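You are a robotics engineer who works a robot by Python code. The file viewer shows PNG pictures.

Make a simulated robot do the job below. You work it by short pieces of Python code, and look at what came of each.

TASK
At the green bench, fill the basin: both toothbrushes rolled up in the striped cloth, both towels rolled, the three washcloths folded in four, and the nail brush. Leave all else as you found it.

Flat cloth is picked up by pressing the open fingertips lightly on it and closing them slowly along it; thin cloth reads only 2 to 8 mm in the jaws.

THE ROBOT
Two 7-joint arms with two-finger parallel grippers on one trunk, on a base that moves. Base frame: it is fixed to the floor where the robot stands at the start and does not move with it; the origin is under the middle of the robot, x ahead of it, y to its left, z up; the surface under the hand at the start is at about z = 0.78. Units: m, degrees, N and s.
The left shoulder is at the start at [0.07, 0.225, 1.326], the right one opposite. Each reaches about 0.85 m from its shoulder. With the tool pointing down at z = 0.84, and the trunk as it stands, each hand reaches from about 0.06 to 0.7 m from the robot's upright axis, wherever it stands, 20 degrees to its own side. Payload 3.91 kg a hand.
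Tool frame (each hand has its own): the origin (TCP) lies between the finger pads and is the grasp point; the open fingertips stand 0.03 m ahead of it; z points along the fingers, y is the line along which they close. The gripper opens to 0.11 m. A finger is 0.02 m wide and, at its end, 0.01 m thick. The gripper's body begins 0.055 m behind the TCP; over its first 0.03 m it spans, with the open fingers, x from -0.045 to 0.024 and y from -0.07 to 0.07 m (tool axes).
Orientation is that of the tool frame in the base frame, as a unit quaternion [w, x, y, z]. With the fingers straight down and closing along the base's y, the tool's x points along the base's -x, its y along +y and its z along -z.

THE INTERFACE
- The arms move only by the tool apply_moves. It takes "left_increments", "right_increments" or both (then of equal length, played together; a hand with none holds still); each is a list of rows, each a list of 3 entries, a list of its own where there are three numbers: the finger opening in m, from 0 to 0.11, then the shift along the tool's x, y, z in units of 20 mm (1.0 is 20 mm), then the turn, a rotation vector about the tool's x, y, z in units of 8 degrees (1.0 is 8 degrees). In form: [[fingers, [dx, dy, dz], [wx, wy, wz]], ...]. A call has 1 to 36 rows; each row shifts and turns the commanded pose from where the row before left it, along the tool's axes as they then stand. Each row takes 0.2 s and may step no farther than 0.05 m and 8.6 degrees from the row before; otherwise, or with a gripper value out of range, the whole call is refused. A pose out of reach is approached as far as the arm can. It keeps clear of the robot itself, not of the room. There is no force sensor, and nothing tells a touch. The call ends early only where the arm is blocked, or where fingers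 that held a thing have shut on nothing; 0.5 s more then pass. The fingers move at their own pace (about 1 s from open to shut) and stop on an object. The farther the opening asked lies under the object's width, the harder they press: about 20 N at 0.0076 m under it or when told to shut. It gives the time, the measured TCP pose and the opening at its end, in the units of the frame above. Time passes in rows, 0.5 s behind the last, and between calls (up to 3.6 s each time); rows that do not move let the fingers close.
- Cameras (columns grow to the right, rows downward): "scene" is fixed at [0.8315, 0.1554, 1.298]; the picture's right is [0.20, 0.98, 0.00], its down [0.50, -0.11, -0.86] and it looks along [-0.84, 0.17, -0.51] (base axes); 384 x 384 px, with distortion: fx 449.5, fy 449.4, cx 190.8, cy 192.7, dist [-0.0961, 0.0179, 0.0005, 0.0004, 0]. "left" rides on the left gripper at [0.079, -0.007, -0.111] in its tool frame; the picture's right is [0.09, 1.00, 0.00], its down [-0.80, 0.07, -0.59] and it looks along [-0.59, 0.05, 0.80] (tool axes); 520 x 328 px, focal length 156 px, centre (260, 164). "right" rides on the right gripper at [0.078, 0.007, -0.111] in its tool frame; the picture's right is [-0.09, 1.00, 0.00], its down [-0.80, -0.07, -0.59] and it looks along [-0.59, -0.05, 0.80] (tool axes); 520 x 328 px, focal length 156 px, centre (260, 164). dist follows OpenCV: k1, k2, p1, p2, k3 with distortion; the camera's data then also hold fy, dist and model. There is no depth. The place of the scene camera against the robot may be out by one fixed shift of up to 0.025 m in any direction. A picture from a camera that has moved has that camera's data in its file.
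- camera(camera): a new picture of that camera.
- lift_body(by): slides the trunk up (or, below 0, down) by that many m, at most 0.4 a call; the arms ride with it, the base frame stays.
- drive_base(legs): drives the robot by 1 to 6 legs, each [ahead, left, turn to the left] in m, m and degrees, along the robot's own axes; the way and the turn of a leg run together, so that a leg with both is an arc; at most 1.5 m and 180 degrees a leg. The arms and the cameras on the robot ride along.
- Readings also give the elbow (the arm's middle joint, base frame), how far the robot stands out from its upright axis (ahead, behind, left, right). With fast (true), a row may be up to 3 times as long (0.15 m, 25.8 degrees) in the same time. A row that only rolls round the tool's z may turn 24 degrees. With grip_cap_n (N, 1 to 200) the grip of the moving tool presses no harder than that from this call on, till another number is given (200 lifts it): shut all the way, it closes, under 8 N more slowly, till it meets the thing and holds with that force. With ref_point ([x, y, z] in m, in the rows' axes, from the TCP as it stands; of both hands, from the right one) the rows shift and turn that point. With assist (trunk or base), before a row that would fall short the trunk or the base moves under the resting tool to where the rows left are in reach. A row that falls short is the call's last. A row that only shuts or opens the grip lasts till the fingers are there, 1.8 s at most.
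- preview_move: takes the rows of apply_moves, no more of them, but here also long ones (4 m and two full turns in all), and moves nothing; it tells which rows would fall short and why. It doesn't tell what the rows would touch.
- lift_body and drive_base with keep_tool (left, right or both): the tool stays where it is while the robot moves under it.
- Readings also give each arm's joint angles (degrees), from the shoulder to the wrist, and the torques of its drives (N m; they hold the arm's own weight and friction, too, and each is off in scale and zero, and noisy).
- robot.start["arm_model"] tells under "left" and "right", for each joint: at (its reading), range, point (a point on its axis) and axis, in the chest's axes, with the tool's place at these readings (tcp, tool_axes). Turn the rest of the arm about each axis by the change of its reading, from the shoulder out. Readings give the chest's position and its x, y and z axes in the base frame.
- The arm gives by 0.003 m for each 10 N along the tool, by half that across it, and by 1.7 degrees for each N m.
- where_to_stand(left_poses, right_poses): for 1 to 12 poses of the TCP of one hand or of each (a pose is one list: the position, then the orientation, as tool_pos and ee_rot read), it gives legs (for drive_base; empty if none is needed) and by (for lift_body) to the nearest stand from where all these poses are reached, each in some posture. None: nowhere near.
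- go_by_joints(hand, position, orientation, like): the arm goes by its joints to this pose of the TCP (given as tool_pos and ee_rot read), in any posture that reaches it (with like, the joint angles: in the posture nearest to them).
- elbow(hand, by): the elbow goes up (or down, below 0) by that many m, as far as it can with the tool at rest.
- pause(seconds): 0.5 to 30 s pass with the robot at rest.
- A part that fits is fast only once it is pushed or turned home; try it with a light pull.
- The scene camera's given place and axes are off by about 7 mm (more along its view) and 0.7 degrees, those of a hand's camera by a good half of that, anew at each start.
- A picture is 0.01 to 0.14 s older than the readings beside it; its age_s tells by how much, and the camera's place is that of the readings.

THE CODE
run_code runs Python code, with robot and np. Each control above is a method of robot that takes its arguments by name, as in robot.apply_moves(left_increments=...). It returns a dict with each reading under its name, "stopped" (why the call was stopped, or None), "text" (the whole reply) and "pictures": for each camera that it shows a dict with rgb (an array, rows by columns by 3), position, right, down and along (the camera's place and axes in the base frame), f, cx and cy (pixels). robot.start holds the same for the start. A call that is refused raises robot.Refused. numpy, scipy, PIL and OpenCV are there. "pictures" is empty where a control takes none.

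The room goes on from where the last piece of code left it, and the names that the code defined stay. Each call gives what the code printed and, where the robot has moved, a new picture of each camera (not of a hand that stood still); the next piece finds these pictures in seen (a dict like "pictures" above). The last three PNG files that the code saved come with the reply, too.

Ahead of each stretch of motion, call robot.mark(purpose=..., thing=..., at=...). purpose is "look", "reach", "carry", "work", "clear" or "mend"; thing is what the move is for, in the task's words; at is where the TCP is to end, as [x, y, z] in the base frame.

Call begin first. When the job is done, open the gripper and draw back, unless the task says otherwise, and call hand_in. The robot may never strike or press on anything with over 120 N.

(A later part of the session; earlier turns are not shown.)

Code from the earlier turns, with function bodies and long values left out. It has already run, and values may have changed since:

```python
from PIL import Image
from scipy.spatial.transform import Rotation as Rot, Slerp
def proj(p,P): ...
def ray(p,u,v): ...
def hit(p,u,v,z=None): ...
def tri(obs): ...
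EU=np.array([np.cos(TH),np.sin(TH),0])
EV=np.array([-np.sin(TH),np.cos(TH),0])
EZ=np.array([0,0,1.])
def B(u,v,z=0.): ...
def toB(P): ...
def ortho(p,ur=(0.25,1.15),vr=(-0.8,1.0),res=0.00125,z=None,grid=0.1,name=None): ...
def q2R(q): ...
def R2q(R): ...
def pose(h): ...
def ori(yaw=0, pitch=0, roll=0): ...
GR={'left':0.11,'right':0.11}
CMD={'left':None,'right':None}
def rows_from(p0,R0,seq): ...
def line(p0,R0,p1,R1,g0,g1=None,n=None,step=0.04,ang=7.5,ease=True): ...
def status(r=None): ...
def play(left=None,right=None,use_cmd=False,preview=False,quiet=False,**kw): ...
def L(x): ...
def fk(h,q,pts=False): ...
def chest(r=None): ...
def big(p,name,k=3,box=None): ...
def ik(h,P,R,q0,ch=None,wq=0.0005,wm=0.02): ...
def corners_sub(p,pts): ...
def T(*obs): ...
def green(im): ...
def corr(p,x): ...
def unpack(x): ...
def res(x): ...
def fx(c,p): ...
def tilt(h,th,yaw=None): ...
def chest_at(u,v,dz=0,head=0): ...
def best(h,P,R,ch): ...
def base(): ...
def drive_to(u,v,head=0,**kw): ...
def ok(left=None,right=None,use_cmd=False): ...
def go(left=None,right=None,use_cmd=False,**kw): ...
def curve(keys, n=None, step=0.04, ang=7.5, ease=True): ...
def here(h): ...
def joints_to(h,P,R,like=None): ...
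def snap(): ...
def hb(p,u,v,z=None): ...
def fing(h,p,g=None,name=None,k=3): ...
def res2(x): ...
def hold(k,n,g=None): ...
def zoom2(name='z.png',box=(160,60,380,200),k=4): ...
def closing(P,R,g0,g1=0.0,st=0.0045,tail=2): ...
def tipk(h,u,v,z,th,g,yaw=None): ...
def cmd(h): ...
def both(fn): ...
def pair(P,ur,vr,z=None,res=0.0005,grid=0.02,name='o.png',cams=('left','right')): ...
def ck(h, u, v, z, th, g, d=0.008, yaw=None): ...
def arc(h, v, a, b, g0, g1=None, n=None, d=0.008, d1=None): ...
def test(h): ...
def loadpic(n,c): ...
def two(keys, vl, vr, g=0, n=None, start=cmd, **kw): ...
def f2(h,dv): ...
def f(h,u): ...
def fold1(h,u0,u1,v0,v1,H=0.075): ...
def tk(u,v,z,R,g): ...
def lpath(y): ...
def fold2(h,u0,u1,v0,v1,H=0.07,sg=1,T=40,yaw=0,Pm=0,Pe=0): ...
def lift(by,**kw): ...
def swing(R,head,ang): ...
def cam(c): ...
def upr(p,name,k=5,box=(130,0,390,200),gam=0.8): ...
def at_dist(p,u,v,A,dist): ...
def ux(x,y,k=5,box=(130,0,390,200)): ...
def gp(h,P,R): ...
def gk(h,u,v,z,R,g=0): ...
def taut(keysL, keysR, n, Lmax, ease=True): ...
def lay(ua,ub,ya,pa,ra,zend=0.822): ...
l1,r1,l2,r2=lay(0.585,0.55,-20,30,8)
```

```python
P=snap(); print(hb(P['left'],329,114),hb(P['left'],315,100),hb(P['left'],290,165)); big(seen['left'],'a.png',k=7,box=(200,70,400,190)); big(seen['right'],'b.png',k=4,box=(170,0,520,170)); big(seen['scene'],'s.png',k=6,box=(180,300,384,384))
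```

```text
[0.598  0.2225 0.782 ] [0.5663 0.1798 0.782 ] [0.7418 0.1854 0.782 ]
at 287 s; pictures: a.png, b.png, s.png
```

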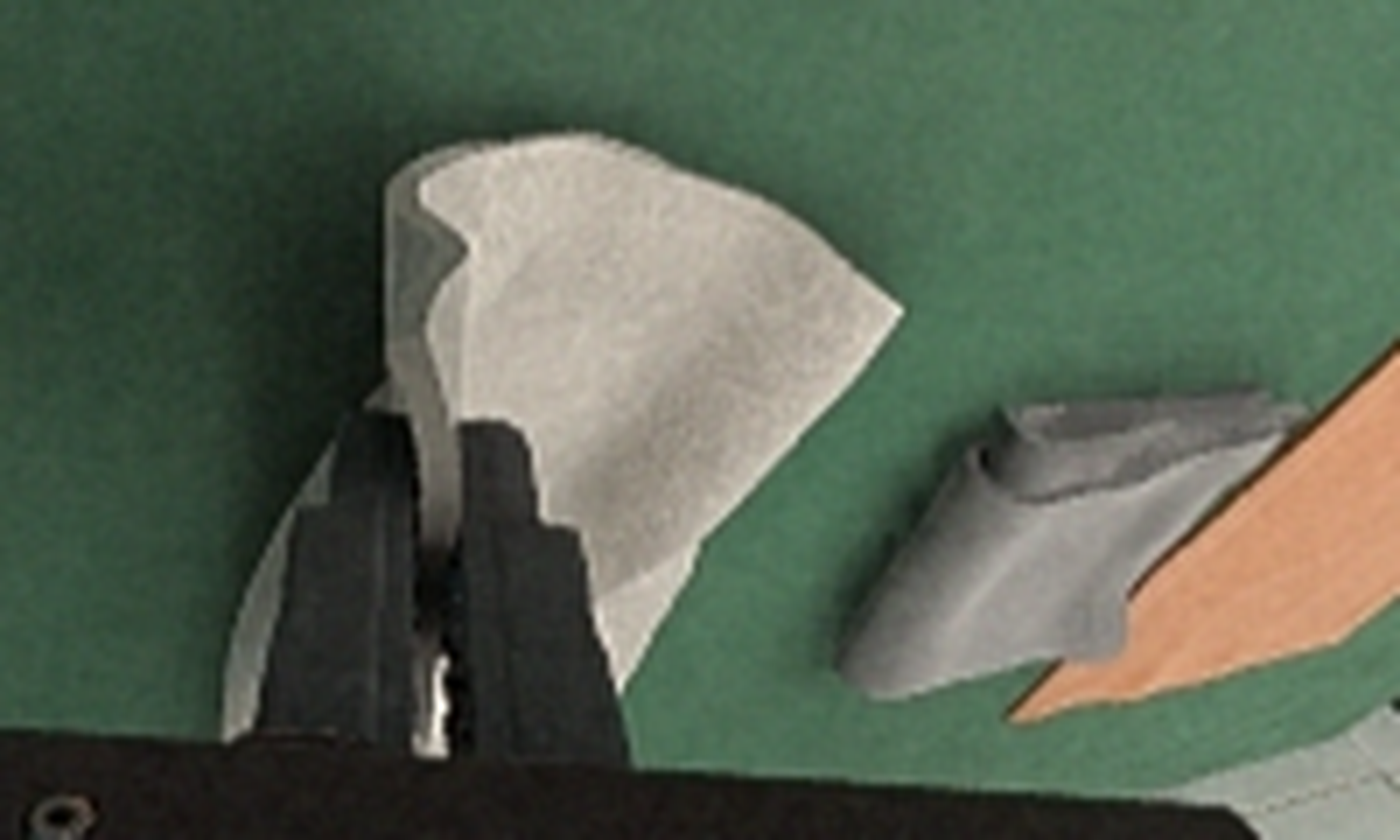

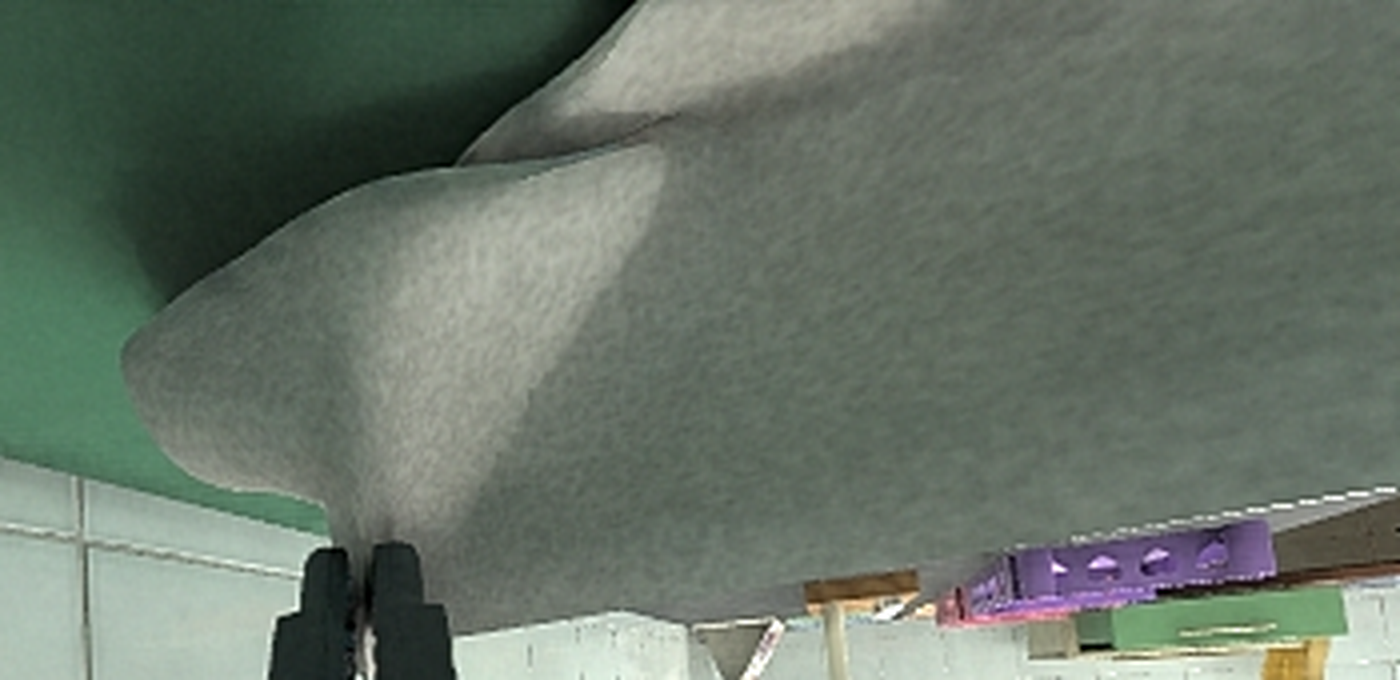

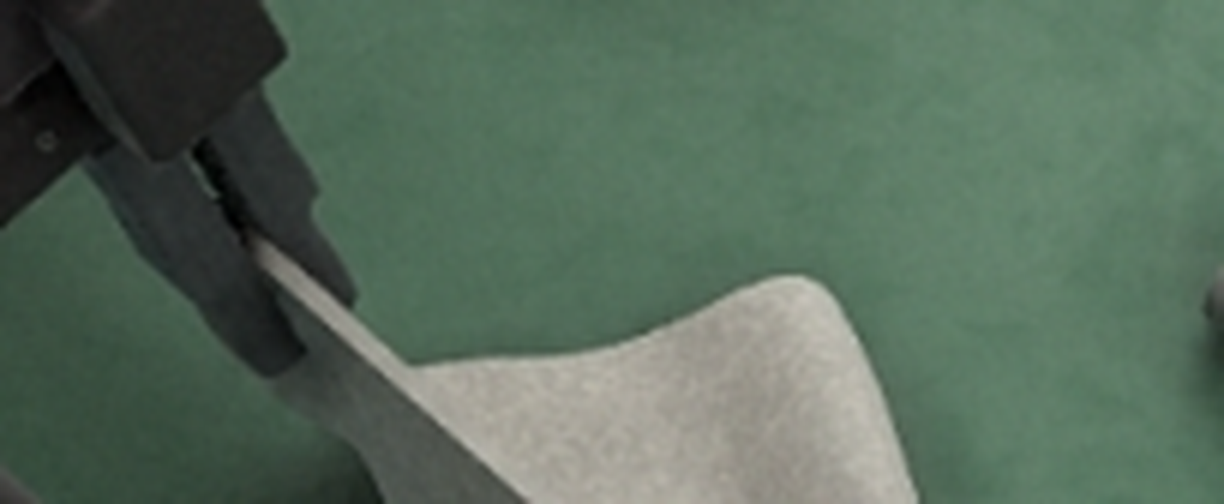

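```python
for pe,re_ in ((10,6),(18,6),(25,6)):
    l,rr=taut([((0.548,0.0,0.855),ori(0,pe+3,12)),((0.547,-0.056,0.822),ori(0,pe,re_))],[((0.868,-0.02,0.835),ori(53,50)),((0.868,-0.075,0.803),ori(50,50))],10,0.322)
    if ok(l,rr,True): break
print(pe,re_)
r=go(l,rr,use_cmd=True)
```

```text
10 6
left uvz [ 0.5358 -0.0588  0.8229] z-axis [ 0.17  0.1  -0.98] y-axis [-0.01  1.    0.1 ] w 0.0041 j [5.9, -0.5, -70.3, 71.1, 23.0, -74.2, 47.9]
right uvz [ 0.8562 -0.0891  0.8196] z-axis [ 0.49  0.59 -0.64] y-axis [-0.77  0.64 -0.  ] w 0.0046 j [45.5, 8.5, -113.5, 16.9, 11.3, 26.8, 78.9]
t 289.3 base uv [0.241 0.021] head 0.3 chest z 1.424 stopped None
at 289 s; pictures: scene, right, left
```

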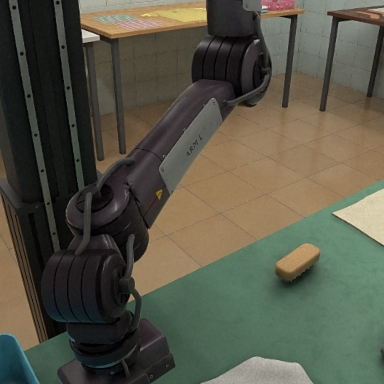

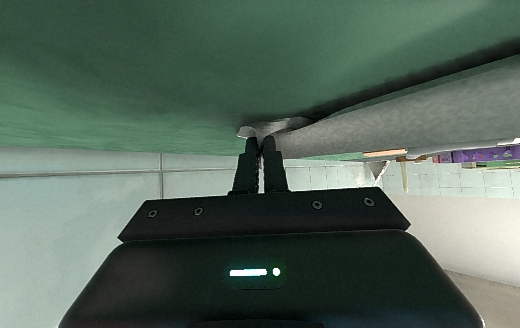

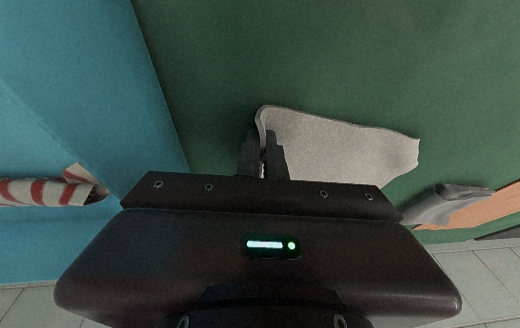

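```python
robot.mark(purpose='clear',thing='white towel',at=L(B(0.65,0.12,1.0)))
l=hold(cmd('left'),3,0.03); l+=curve([l[-1],tk(0.54,-0.062,0.85,ori(0,12,4),0.035),tk(0.60,0.05,0.94,ori(-35,12),0.04),tk(0.70,0.14,0.98,ori(-85,5),0.04)],n=17)
P0,R0,_=cmd('right'); rr=hold(cmd('right'),3,0.03); rr+=curve([rr[-1],(P0+B(-0.015,-0.025,0.04),ori(52,45),0.035),tk(0.80,-0.07,0.93,ori(70,22),0.04),tk(0.76,-0.05,0.98,ori(85,5),0.04)],n=17)
r=go(l,rr,use_cmd=True)
```

```text
left uvz [0.7003 0.1403 1.0118] z-axis [ 0.01 -0.1  -1.  ] y-axis [1.   0.07 0.  ] w 0.0389 j [2.7, -8.7, -5.1, 101.4, -12.6, -104.0, -68.4]
right uvz [ 0.7603 -0.0515  1.0111] z-axis [ 0.01  0.09 -1.  ] y-axis [-1.    0.09 -0.  ] w 0.0386 j [94.3, 14.9, -127.0, 80.3, -50.0, 11.1, 73.1]
t 294.7 base uv [0.241 0.021] head 0.3 chest z 1.4235 stopped None
at 295 s; pictures: scene, right, left
```

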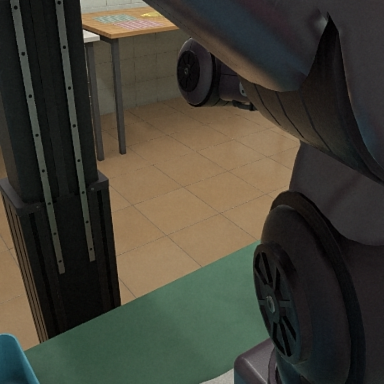

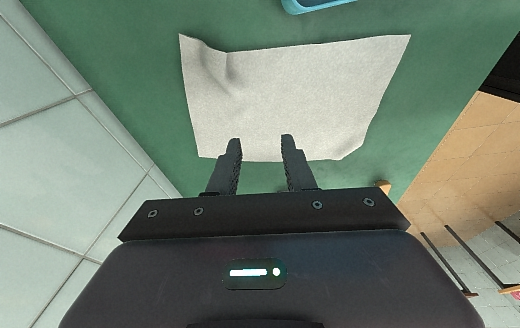

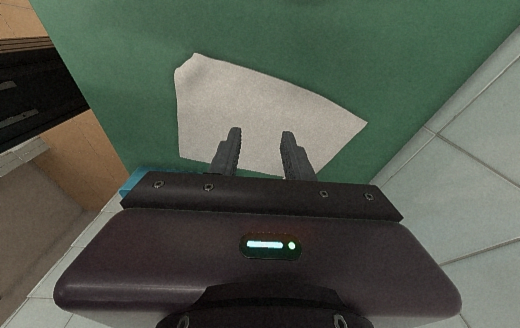

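```python
P13=snap(); pair(P13,(0.46,0.96),(-0.16,0.30),z=0.785,res=0.00055,grid=0.05)
```

```text
at 295 s; pictures: o.png
```

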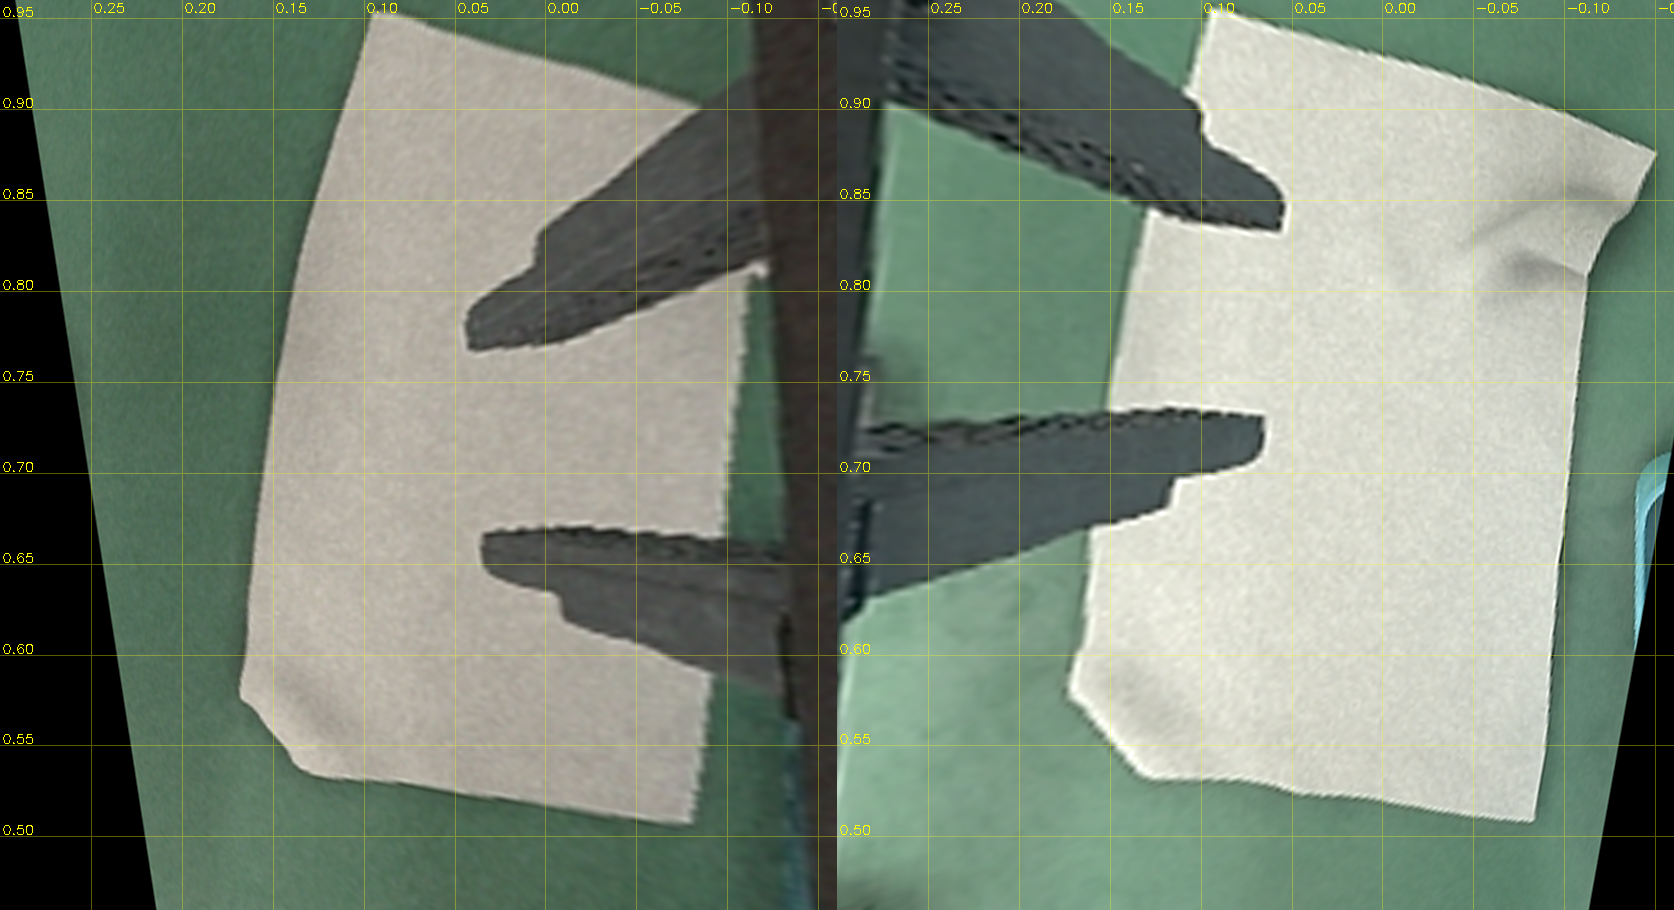

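```python
FR={'O':B(0.72,0.024),'phi':-6.5}
def E12():
    a=np.radians(FR['phi']); return np.cos(a)*EU+np.sin(a)*EV,-np.sin(a)*EU+np.cos(a)*EV
def W(a,b,z): e1,e2=E12(); return FR['O']+a*e1+b*e2+z*EZ
def toW(P): e1,e2=E12(); d=np.asarray(P)-FR['O']; return np.array([d@e1,d@e2,d[2]])
def wt(h,th,dy=0): return Rot.from_euler('z',np.radians(FR['phi']+dy))*tilt(h,th)
def wk(h,a,b,z,th,g,d=0.0,dy=0):
    R=wt(h,th,dy); return (W(a,b,z)-R.apply([0,0,0.03-d]),R,g)
def wortho(p,ar,br,z,res=0.0005,grid=0.02):
    global EU,EV
    e1,e2=E12(); q=dict(p); q['position']=p['position']-FR['O']; sv=(EU,EV); EU,EV=e1,e2
    try: return ortho(q,ar,br,res=res,z=z,grid=grid)
    finally: EU,EV=sv
def wpair(P,ar,br=(-0.18,0.18),z=0.79,res=0.00045,grid=0.02,name='o.png'):
    im=np.hstack([wortho(P[c],ar,br,z,res,grid) for c in ('left','right')]); Image.fromarray(im).save(name)
robot.mark(purpose='reach',thing='far edge of the white towel',at=L(W(0.192,0.04,0.812)))
r=drive_to(0.30,0.06,-6.5)
lift(-0.11)
l=curve([here('left'),wk('left',0.19,0.04,0.845,0,0.034,dy=-11)],n=8)
rr=curve([here('right'),wk('right',0.165,-0.10,0.845,0,0.034,dy=-11)],n=8)
r=go(l,rr)
```

```text
left uvz [0.7757 0.1186 1.0108] z-axis [-0.  -0.1 -1. ] y-axis [ 1.   -0.05  0.  ] w 0.0389 j [2.7, -6.0, -9.3, 101.7, -0.6, -103.7, -75.8]
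right uvz [ 0.8121 -0.0782  1.0104] z-axis [ 0.01  0.08 -1.  ] y-axis [-0.98  0.21  0.  ] w 0.0386 j [94.3, 14.6, -127.0, 80.3, -50.2, 11.1, 73.3]
t 297.1 base uv [0.303 0.053] head -6.8 chest z 1.4234 stopped None
left uvz [0.7739 0.1177 0.9025] z-axis [ 0.  -0.1 -1. ] y-axis [ 1.   -0.05  0.  ] w 0.0389 j [2.9, -6.0, -9.3, 101.6, -0.8, -103.7, -75.6]
right uvz [ 0.8101 -0.079   0.9015] z-axis [ 0.02  0.08 -1.  ] y-axis [-0.98  0.21 -0.  ] w 0.0386 j [94.2, 14.6, -127.0, 80.1, -50.3, 11.1, 73.2]
t 299.0 base uv [0.303 0.053] head -6.8 chest z 1.314 stopped None
left uvz [0.914  0.0435 0.8733] z-axis [-0.  0. -1.] y-axis [ 0.95 -0.3  -0.  ] w 0.0329 j [36.1, -9.6, -13.4, 52.9, -5.2, -90.0, -78.9]
right uvz [ 0.8723 -0.0936  0.874 ] z-axis [ 0. -0. -1.] y-axis [-0.95  0.3  -0.  ] w 0.0354 j [86.0, 3.5, -126.5, 53.0, -56.8, 17.3, 66.7]
t 301.8 base uv [0.303 0.053] head -6.8 chest z 1.313 stopped None
at 302 s; pictures: scene, right, left
```

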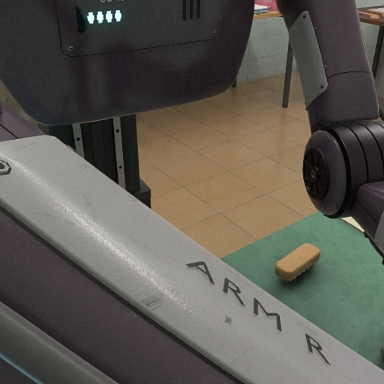

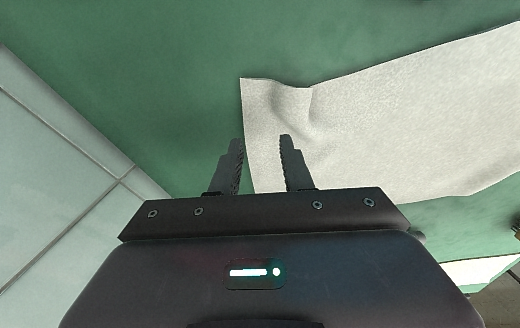

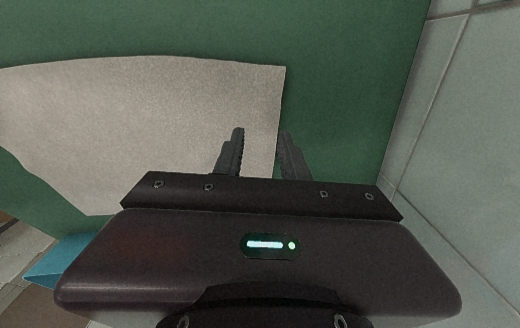

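```python
P=snap(); wpair(P,(-0.05,0.26),z=0.784)
```

```text
at 302 s; pictures: o.png
```

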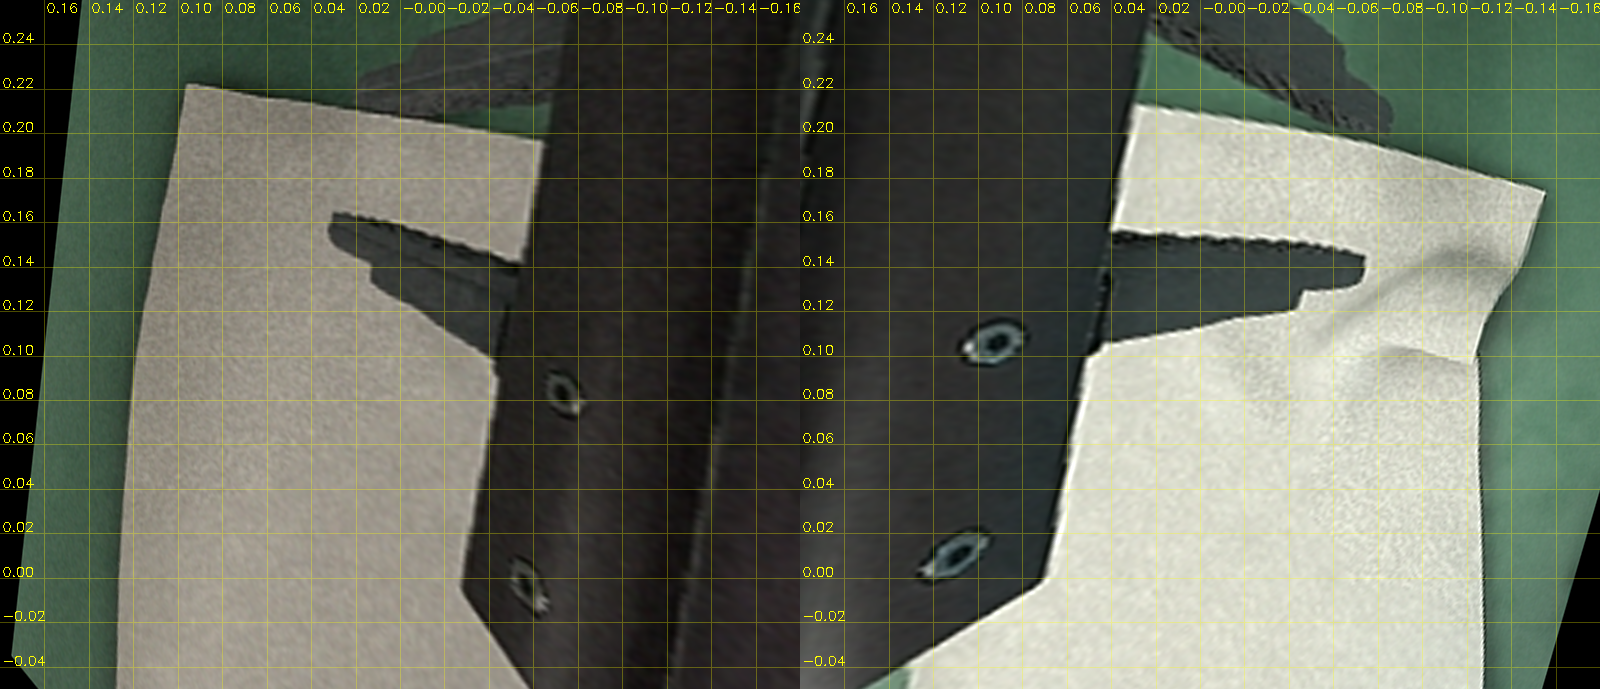

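```python
ZK={'left':0.7843,'right':0.7834}  # tip height on one thick layer
def pinch(h,a,b,dy=0,g=0.034,layers=1,press=0.0028):
    z=ZK[h]+0.003*(layers-1)
    s=curve([here(h),wk(h,a,b,z+0.010,0,g,dy=dy)],n=5); s+=line(*s[-1][:2],*wk(h,a,b,z-press,0,g,dy=dy)[:2],g,n=3)
    return s+hold(s[-1],1)+closing(*s[-1],st=0.007,tail=1)
r=go(pinch('left',0.192,0.041,-11),pinch('right',0.166,-0.104,-11))
```

```text
STOPPED stopped in row 12 (left hand): the held thing left the tool; the commanded pose is now the measured one in chunk 0
left uvz [0.918  0.0423 0.8155] z-axis [-0.   -0.01 -1.  ] y-axis [ 0.95 -0.3   0.  ] w 0.013 j [40.2, -10.2, -13.1, 37.0, -5.4, -77.9, -79.0]
right uvz [ 0.8757 -0.0969  0.8144] z-axis [-0.  0. -1.] y-axis [-0.95  0.3   0.01] w 0.0119 j [75.2, -2.6, -127.1, 35.2, -55.0, 18.9, 59.4]
t 306.0 base uv [0.303 0.053] head -6.8 chest z 1.3138 stopped stopped in row 12 (left hand): the held thing left the tool; the commanded pose is now the measured one
Traceback (most recent call last):
  File "code115", line 7, in <module>
    r=go(pinch('left',0.192,0.041,-11),pinch('right',0.166,-0.104,-11))
  File "code15", line 23, in go
    if r['stopped']: raise Exception('stopped: '+str(r['stopped']))
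                     ^^^^^^^^^^^^^^^^^^^^^^^^^^^^^^^^^^^^^^^^^^^^^^
Exception: stopped: stopped in row 12 (left hand): the held thing left the tool; the commanded pose is now the measured one
at 306 s; pictures: scene, right, left
```

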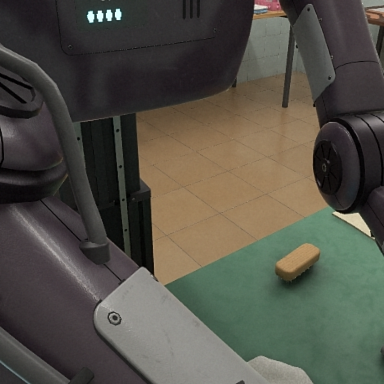

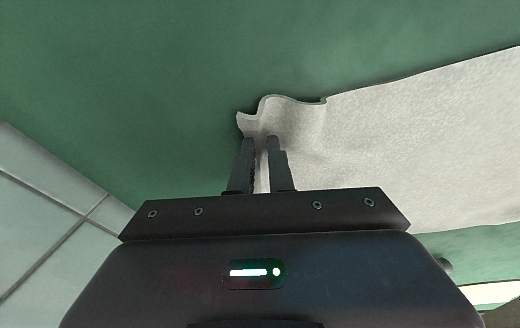

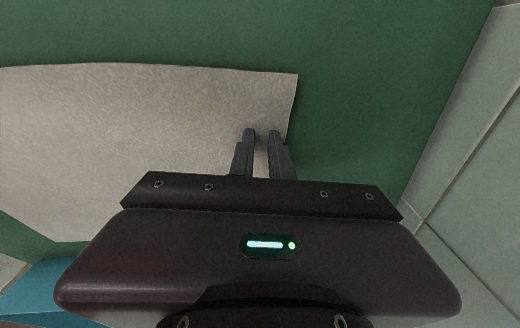

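```python
zoom2(box=(170,60,350,200),k=5)
```

```text
at 306 s; pictures: z.png
```

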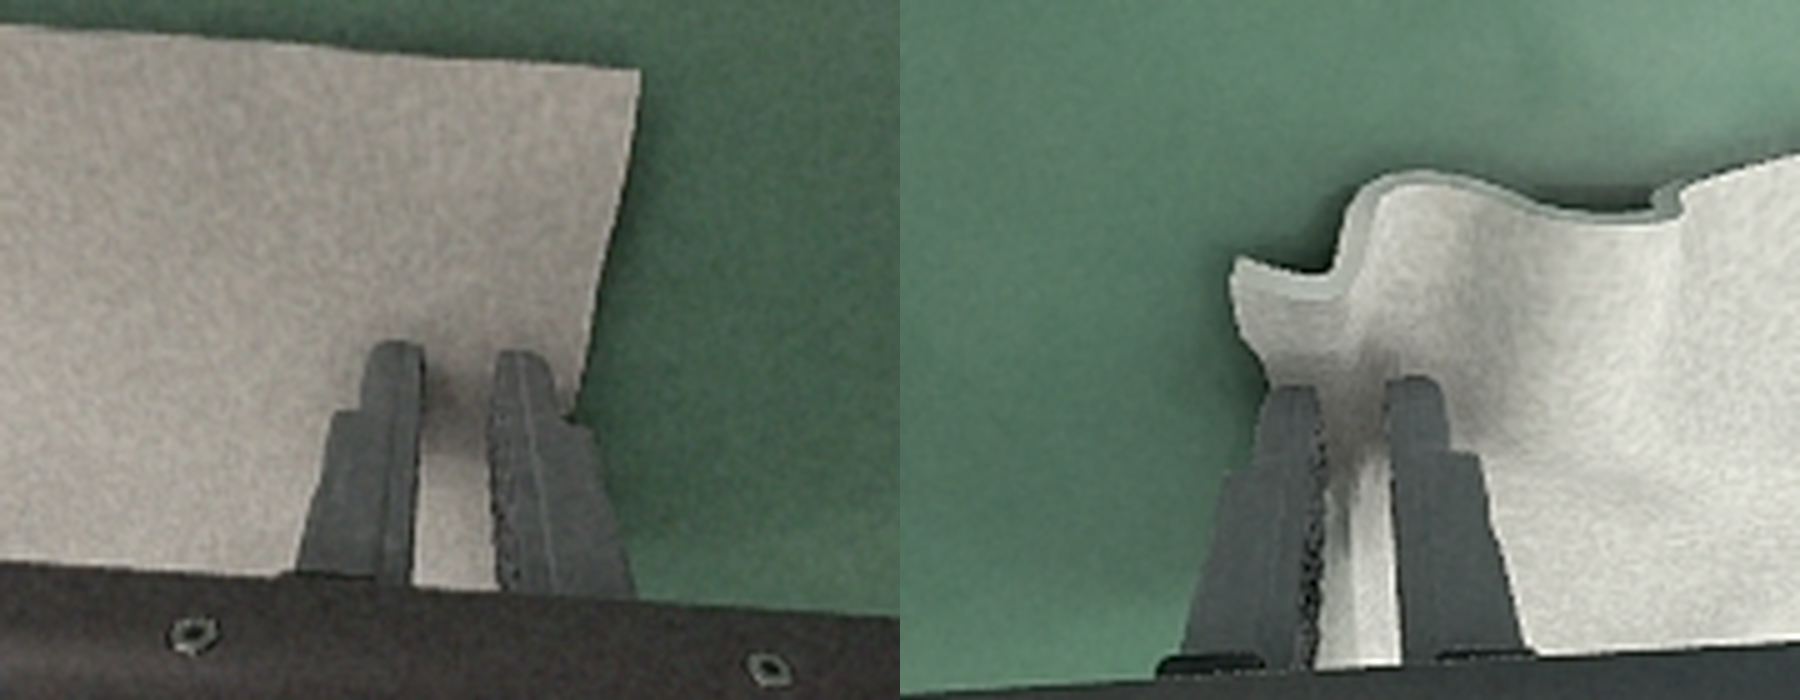

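```python
ZK={'left':0.7852,'right':0.7843}
robot.mark(purpose='mend',thing='far edge of the white towel',at=L(W(0.184,0.043,0.812)))
GR['left']=0.013; GR['right']=0.012
l=[wk('left',0.19,0.041,0.791,0,0.013,dy=-11),wk('left',0.186,0.042,0.794,0,0.05,dy=-11)]; l+=hold(wk('left',0.183,0.043,0.794,0,0.05,dy=-11),2)
l+=line(*l[-1][:2],*wk('left',0.183,0.043,0.7815,0,0.05,dy=-11)[:2],0.05,n=3); l+=hold(l[-1],1)+closing(*l[-1],st=0.005,tail=1)
rr=closing(*wk('right',0.168,-0.102,0.7812,0,0.012,dy=-11),st=0.006)
r=go(l,rr)
```

```text
left uvz [0.9067 0.0452 0.8148] z-axis [ 0.01 -0.   -1.  ] y-axis [ 0.95 -0.3   0.01] w 0.0076 j [36.5, -9.3, -14.3, 42.7, -5.7, -79.5, -77.9]
right uvz [ 0.8755 -0.0966  0.8137] z-axis [ 0.  0. -1.] y-axis [-0.95  0.3  -0.  ] w 0.0062 j [74.9, -2.8, -127.2, 34.9, -54.7, 18.5, 59.4]
t 315.9 base uv [0.303 0.053] head -6.8 chest z 1.3141 stopped None
at 316 s; pictures: scene, right, left
```

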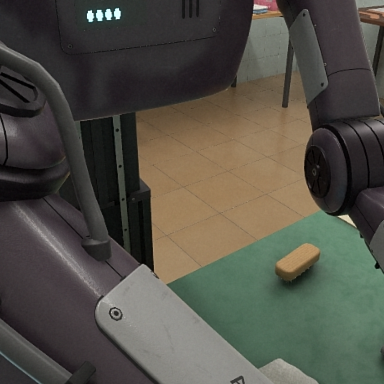

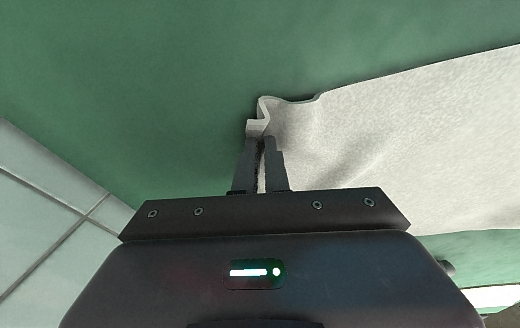

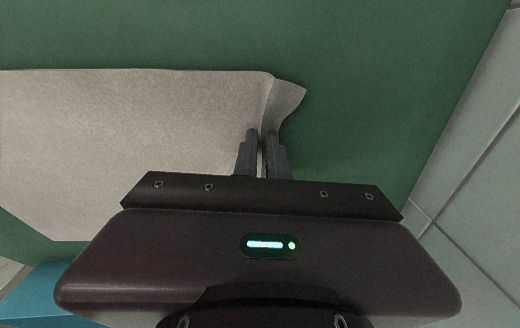

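```python
zoom2(box=(170,60,350,200),k=5)
```

```text
at 316 s; pictures: z.png
```

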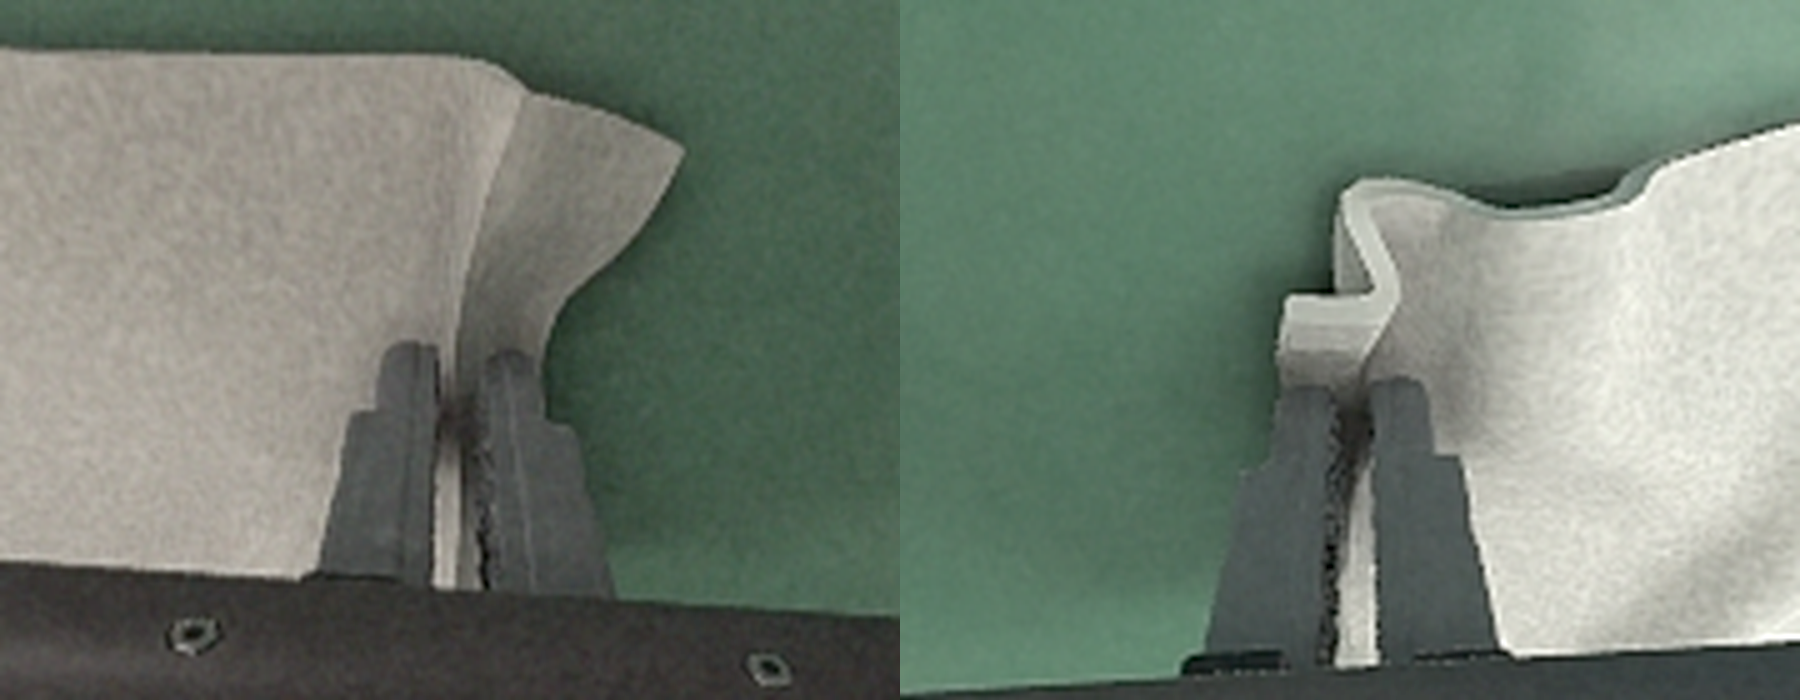

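```python
robot.mark(purpose='work',thing='start the roll of the white towel',at=L(W(0.095,0.068,0.825)))
def f(h,a0,b0,b1):
    s=curve([cmd(h),wk(h,a0,b0+0.5*(b1-b0),0.797,2,0,dy=-6),wk(h,0.168,b1,0.818,12,0,dy=-1),wk(h,0.143,b1,0.826,26,0),wk(h,0.121,b1,0.814,39,0),wk(h,0.113,b1,0.803,43,0)],n=13)
    s+=hold(s[-1],1)+hold(s[-1],2,0.022)
    s+=curve([s[-1],wk(h,0.088,b1,0.815,41,0.022),wk(h,0.085,b1,0.84,25,0.04),wk(h,0.105,b1,0.85,5,0.08)],n=9)
    return s
r=go(f('left',0.183,0.043,0.066),f('right',0.178,-0.102,-0.08),use_cmd=True)
```

```text
left uvz [0.8274 0.0777 0.8787] z-axis [ 0.08 -0.01 -1.  ] y-axis [ 0.99 -0.12  0.08] w 0.0799 j [13.6, -2.5, -20.2, 86.5, 5.4, -95.3, -74.9]
right uvz [ 0.8115 -0.0672  0.8787] z-axis [ 0.09 -0.   -1.  ] y-axis [-0.99  0.11 -0.09] w 0.0799 j [78.6, 16.3, -106.0, 74.9, -65.6, -10.1, 58.3]
t 321.8 base uv [0.303 0.053] head -6.8 chest z 1.3132 stopped None
at 322 s; pictures: scene, right, left
```

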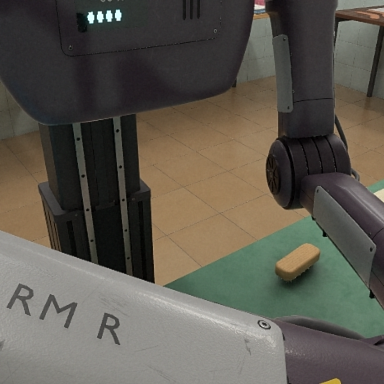

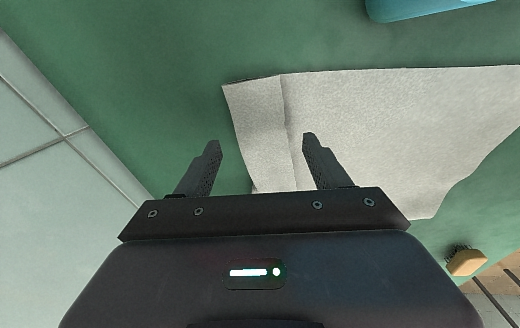

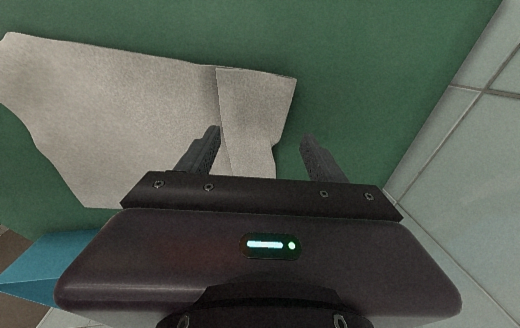

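```python
P=snap(); wpair(P,(-0.05,0.22),z=0.79); zoom2(box=(170,40,350,200),k=5)
```

```text
at 322 s; pictures: o.png, z.png
```

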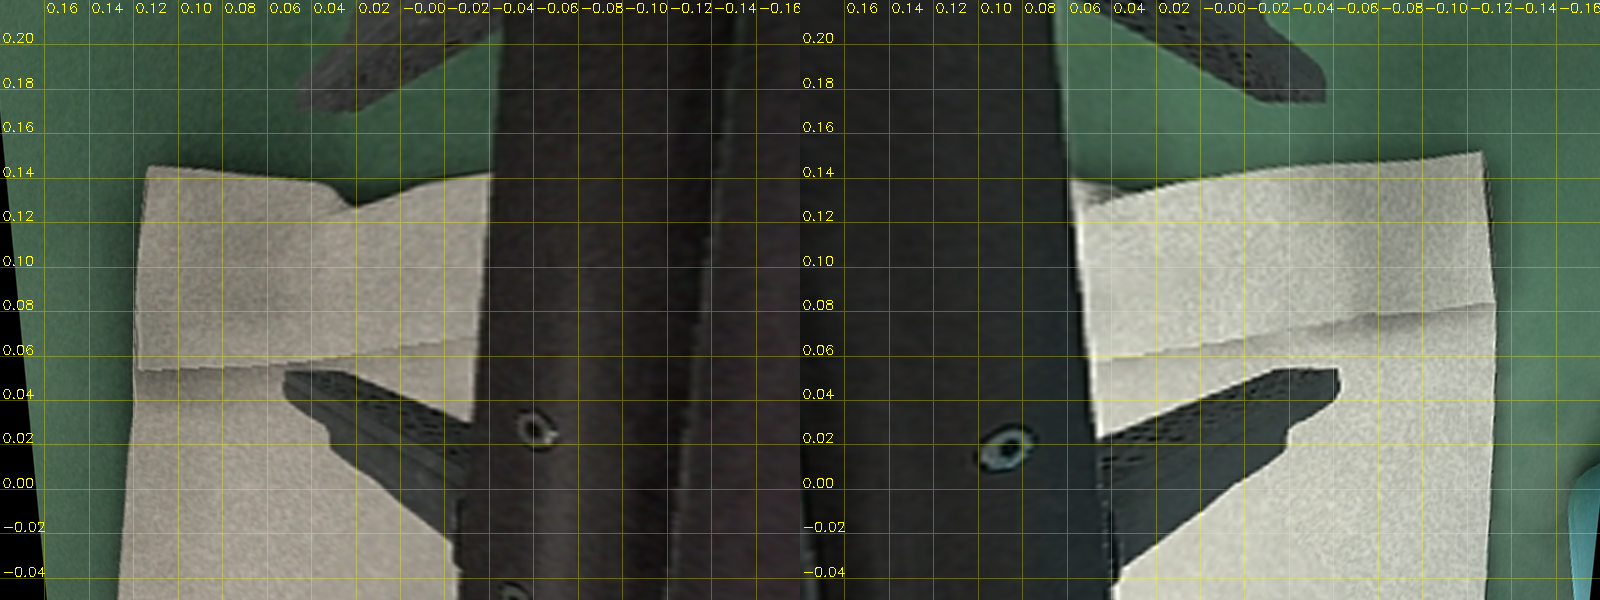

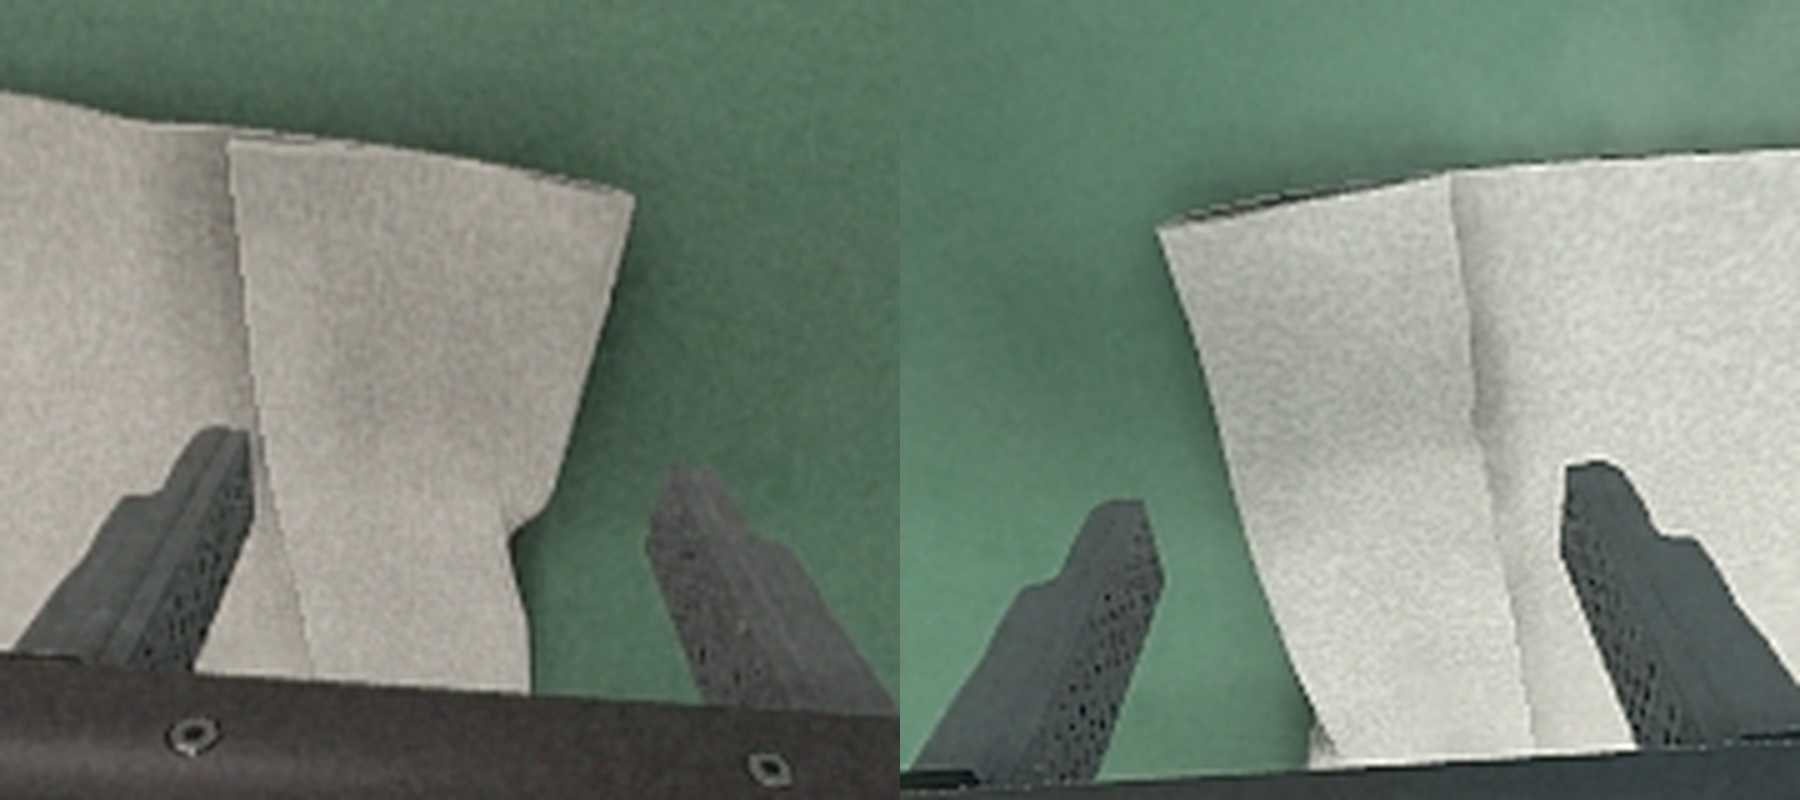

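```python
robot.mark(purpose='work',thing='roll the white towel',at=L(W(0.138,0.066,0.816)))
BB={'left':0.066,'right':-0.08}
def sweep(h,an,af,afin,gend=0.02,n=12,dz=0.001):
    g=af-an; z=ZK[h]+dz; b=BB[h]
    s=curve([here(h),wk(h,(an+af)/2,b,0.815,0,g),wk(h,(an+af)/2,b,z,0,g)],n=7); s+=hold(s[-1],1)
    for i in range(n+1):
        k=min(1,i/n); kg=min(1,(i+1)/n)
        s.append(wk(h,(an+af)/2+(afin-(an+af)/2)*k,b,z,0,g+(gend-g)*kg))
    return s
r=go(sweep('left',0.049,0.147,0.134),sweep('right',0.072,0.153,0.138))
```

```text
left uvz [0.8605 0.0749 0.8171] z-axis [ 0. -0. -1.] y-axis [ 0.99 -0.11  0.  ] w 0.0192 j [22.3, -6.5, -15.2, 64.4, 3.0, -87.1, -75.9]
right uvz [ 0.848  -0.0716  0.8155] z-axis [-0.01 -0.01 -1.  ] y-axis [-0.99  0.11  0.01] w 0.0197 j [71.7, 2.1, -109.9, 43.0, -63.1, 1.4, 44.1]
t 326.8 base uv [0.303 0.053] head -6.8 chest z 1.3132 stopped None
at 327 s; pictures: scene, right, left
```

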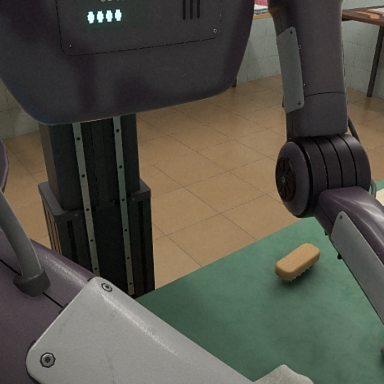

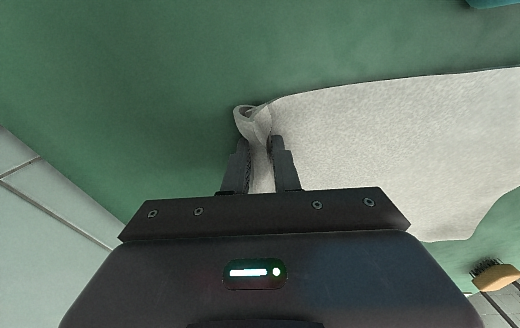

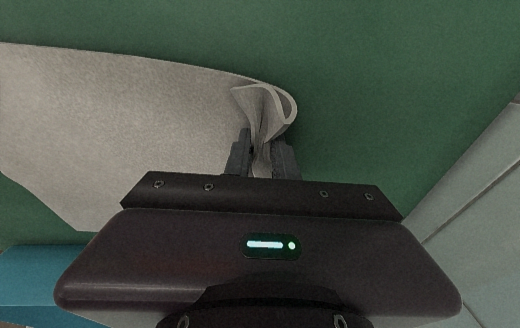

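```python
zoom2(box=(180,40,340,200),k=5)
```

```text
at 327 s; pictures: z.png
```

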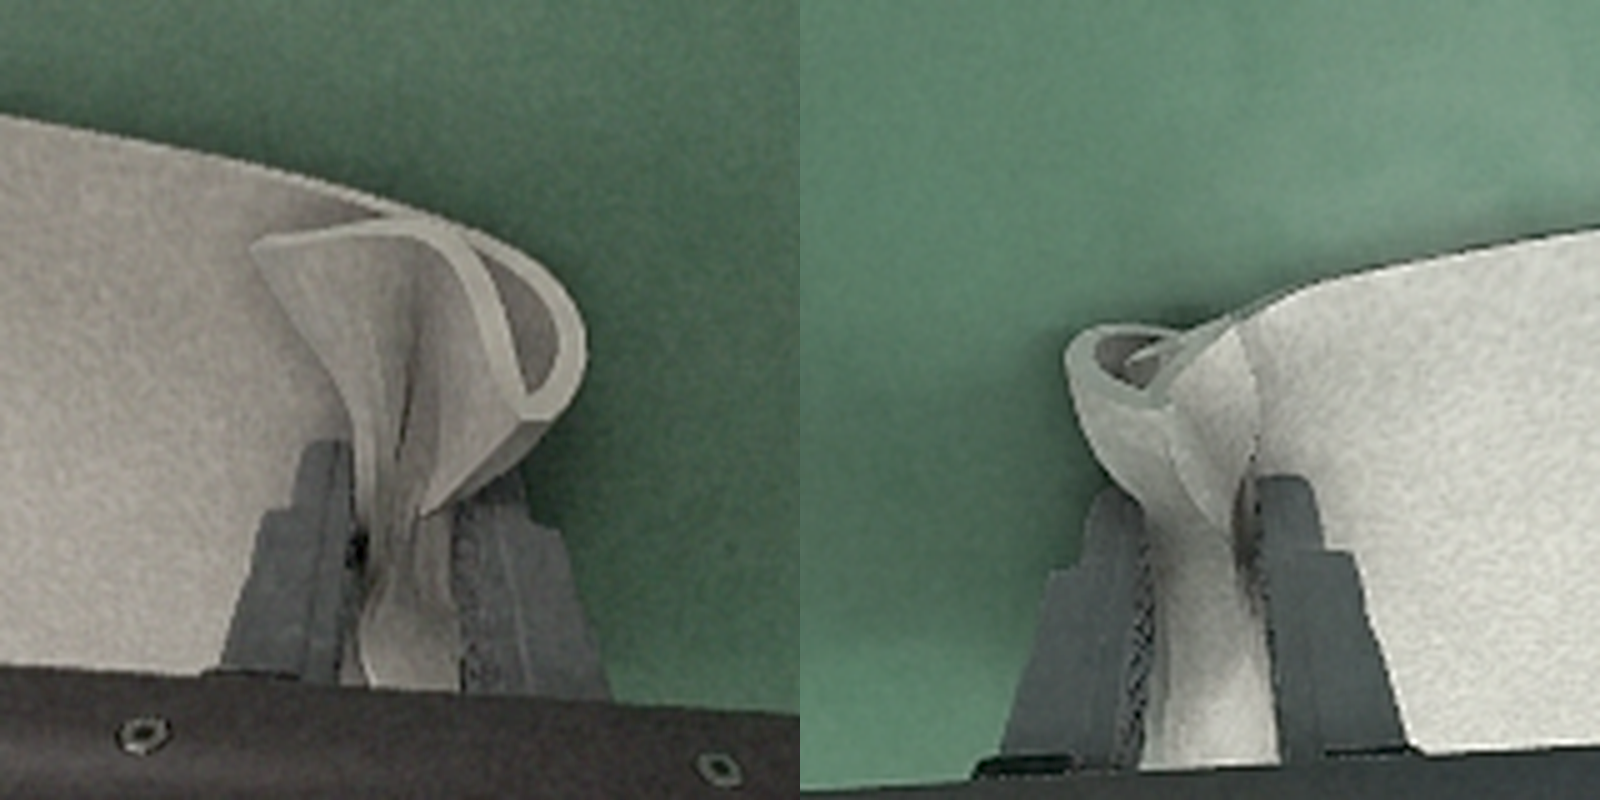

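```python
def turn(h,a,th0=0,th1=50,gopen=0.034,rake=0.05,adv=0.0,gnext=0.075,hover=(-0.03,0.845),gs=0.0):
    b=BB[h]; z0=ZK[h]+0.001
    def zt(th,w): return z0+(w/2+0.01)*abs(np.sin(np.radians(th)))
    s=[]; n=int(np.ceil((th1-th0)/6.5))
    for i in range(1,n+1):
        t=i/n; t=0.65*t+0.35*(3*t*t-2*t**3); th=th0+(th1-th0)*t
        s.append(wk(h,a-adv*t,b,zt(th,gopen)+0.001,th,gs))
    z1=zt(th1,gopen)+0.001; a1=a-adv
    s+=hold(s[-1],3,gopen)
    s+=curve([s[-1],wk(h,a1-rake,b,z1+0.002,th1,gopen),wk(h,a1-rake-0.012,b,z1+0.028,th1-14,gopen+0.012),wk(h,a1+hover[0],b,hover[1],4,gnext)],n=12)
    return s
r=go(hold(cmd('left'),3,0.0),hold(cmd('right'),3,0.0),use_cmd=True,grip_cap_n=9)
r=go(turn('left',0.134),turn('right',0.138),use_cmd=True)
```

```text
left uvz [0.8607 0.0747 0.817 ] z-axis [-0. -0. -1.] y-axis [ 0.99 -0.11 -0.  ] w 0.0124 j [22.4, -6.6, -15.0, 64.2, 2.9, -87.1, -76.0]
right uvz [ 0.8476 -0.0715  0.8159] z-axis [ 0. -0. -1.] y-axis [-0.99  0.12 -0.  ] w 0.0143 j [71.7, 2.9, -109.4, 44.3, -62.8, 0.8, 44.7]
t 328.4 base uv [0.303 0.053] head -6.8 chest z 1.3132 stopped None
left uvz [0.8291 0.0783 0.8755] z-axis [ 0.07 -0.01 -1.  ] y-axis [ 0.99 -0.11  0.07] w 0.0748 j [14.6, -2.7, -22.1, 84.5, 16.2, -95.2, -83.3]
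right uvz [ 0.8159 -0.0673  0.8756] z-axis [ 0.07 -0.01 -1.  ] y-axis [-0.99  0.11 -0.07] w 0.0748 j [71.7, 15.8, -95.2, 69.6, -71.8, -16.6, 51.7]
t 334.0 base uv [0.303 0.053] head -6.8 chest z 1.3148 stopped None
at 334 s; pictures: scene, right, left
```

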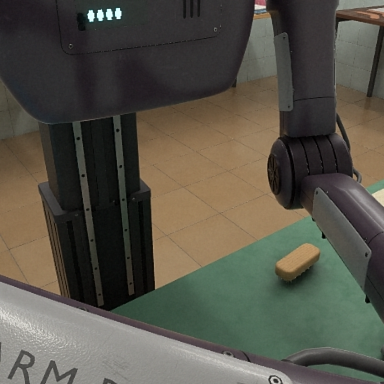

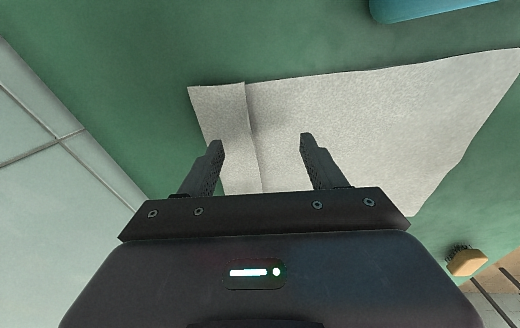

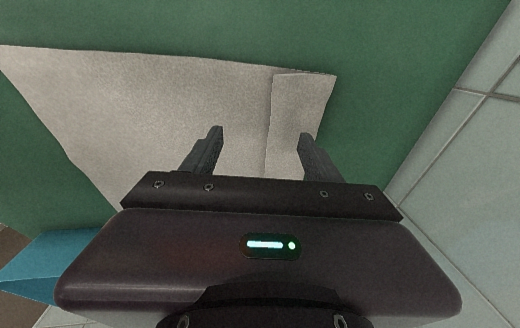

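```python
P=snap(); wpair(P,(-0.05,0.22),z=0.795); zoom2(box=(170,40,350,200),k=5)
```

```text
at 334 s; pictures: o.png, z.png
```

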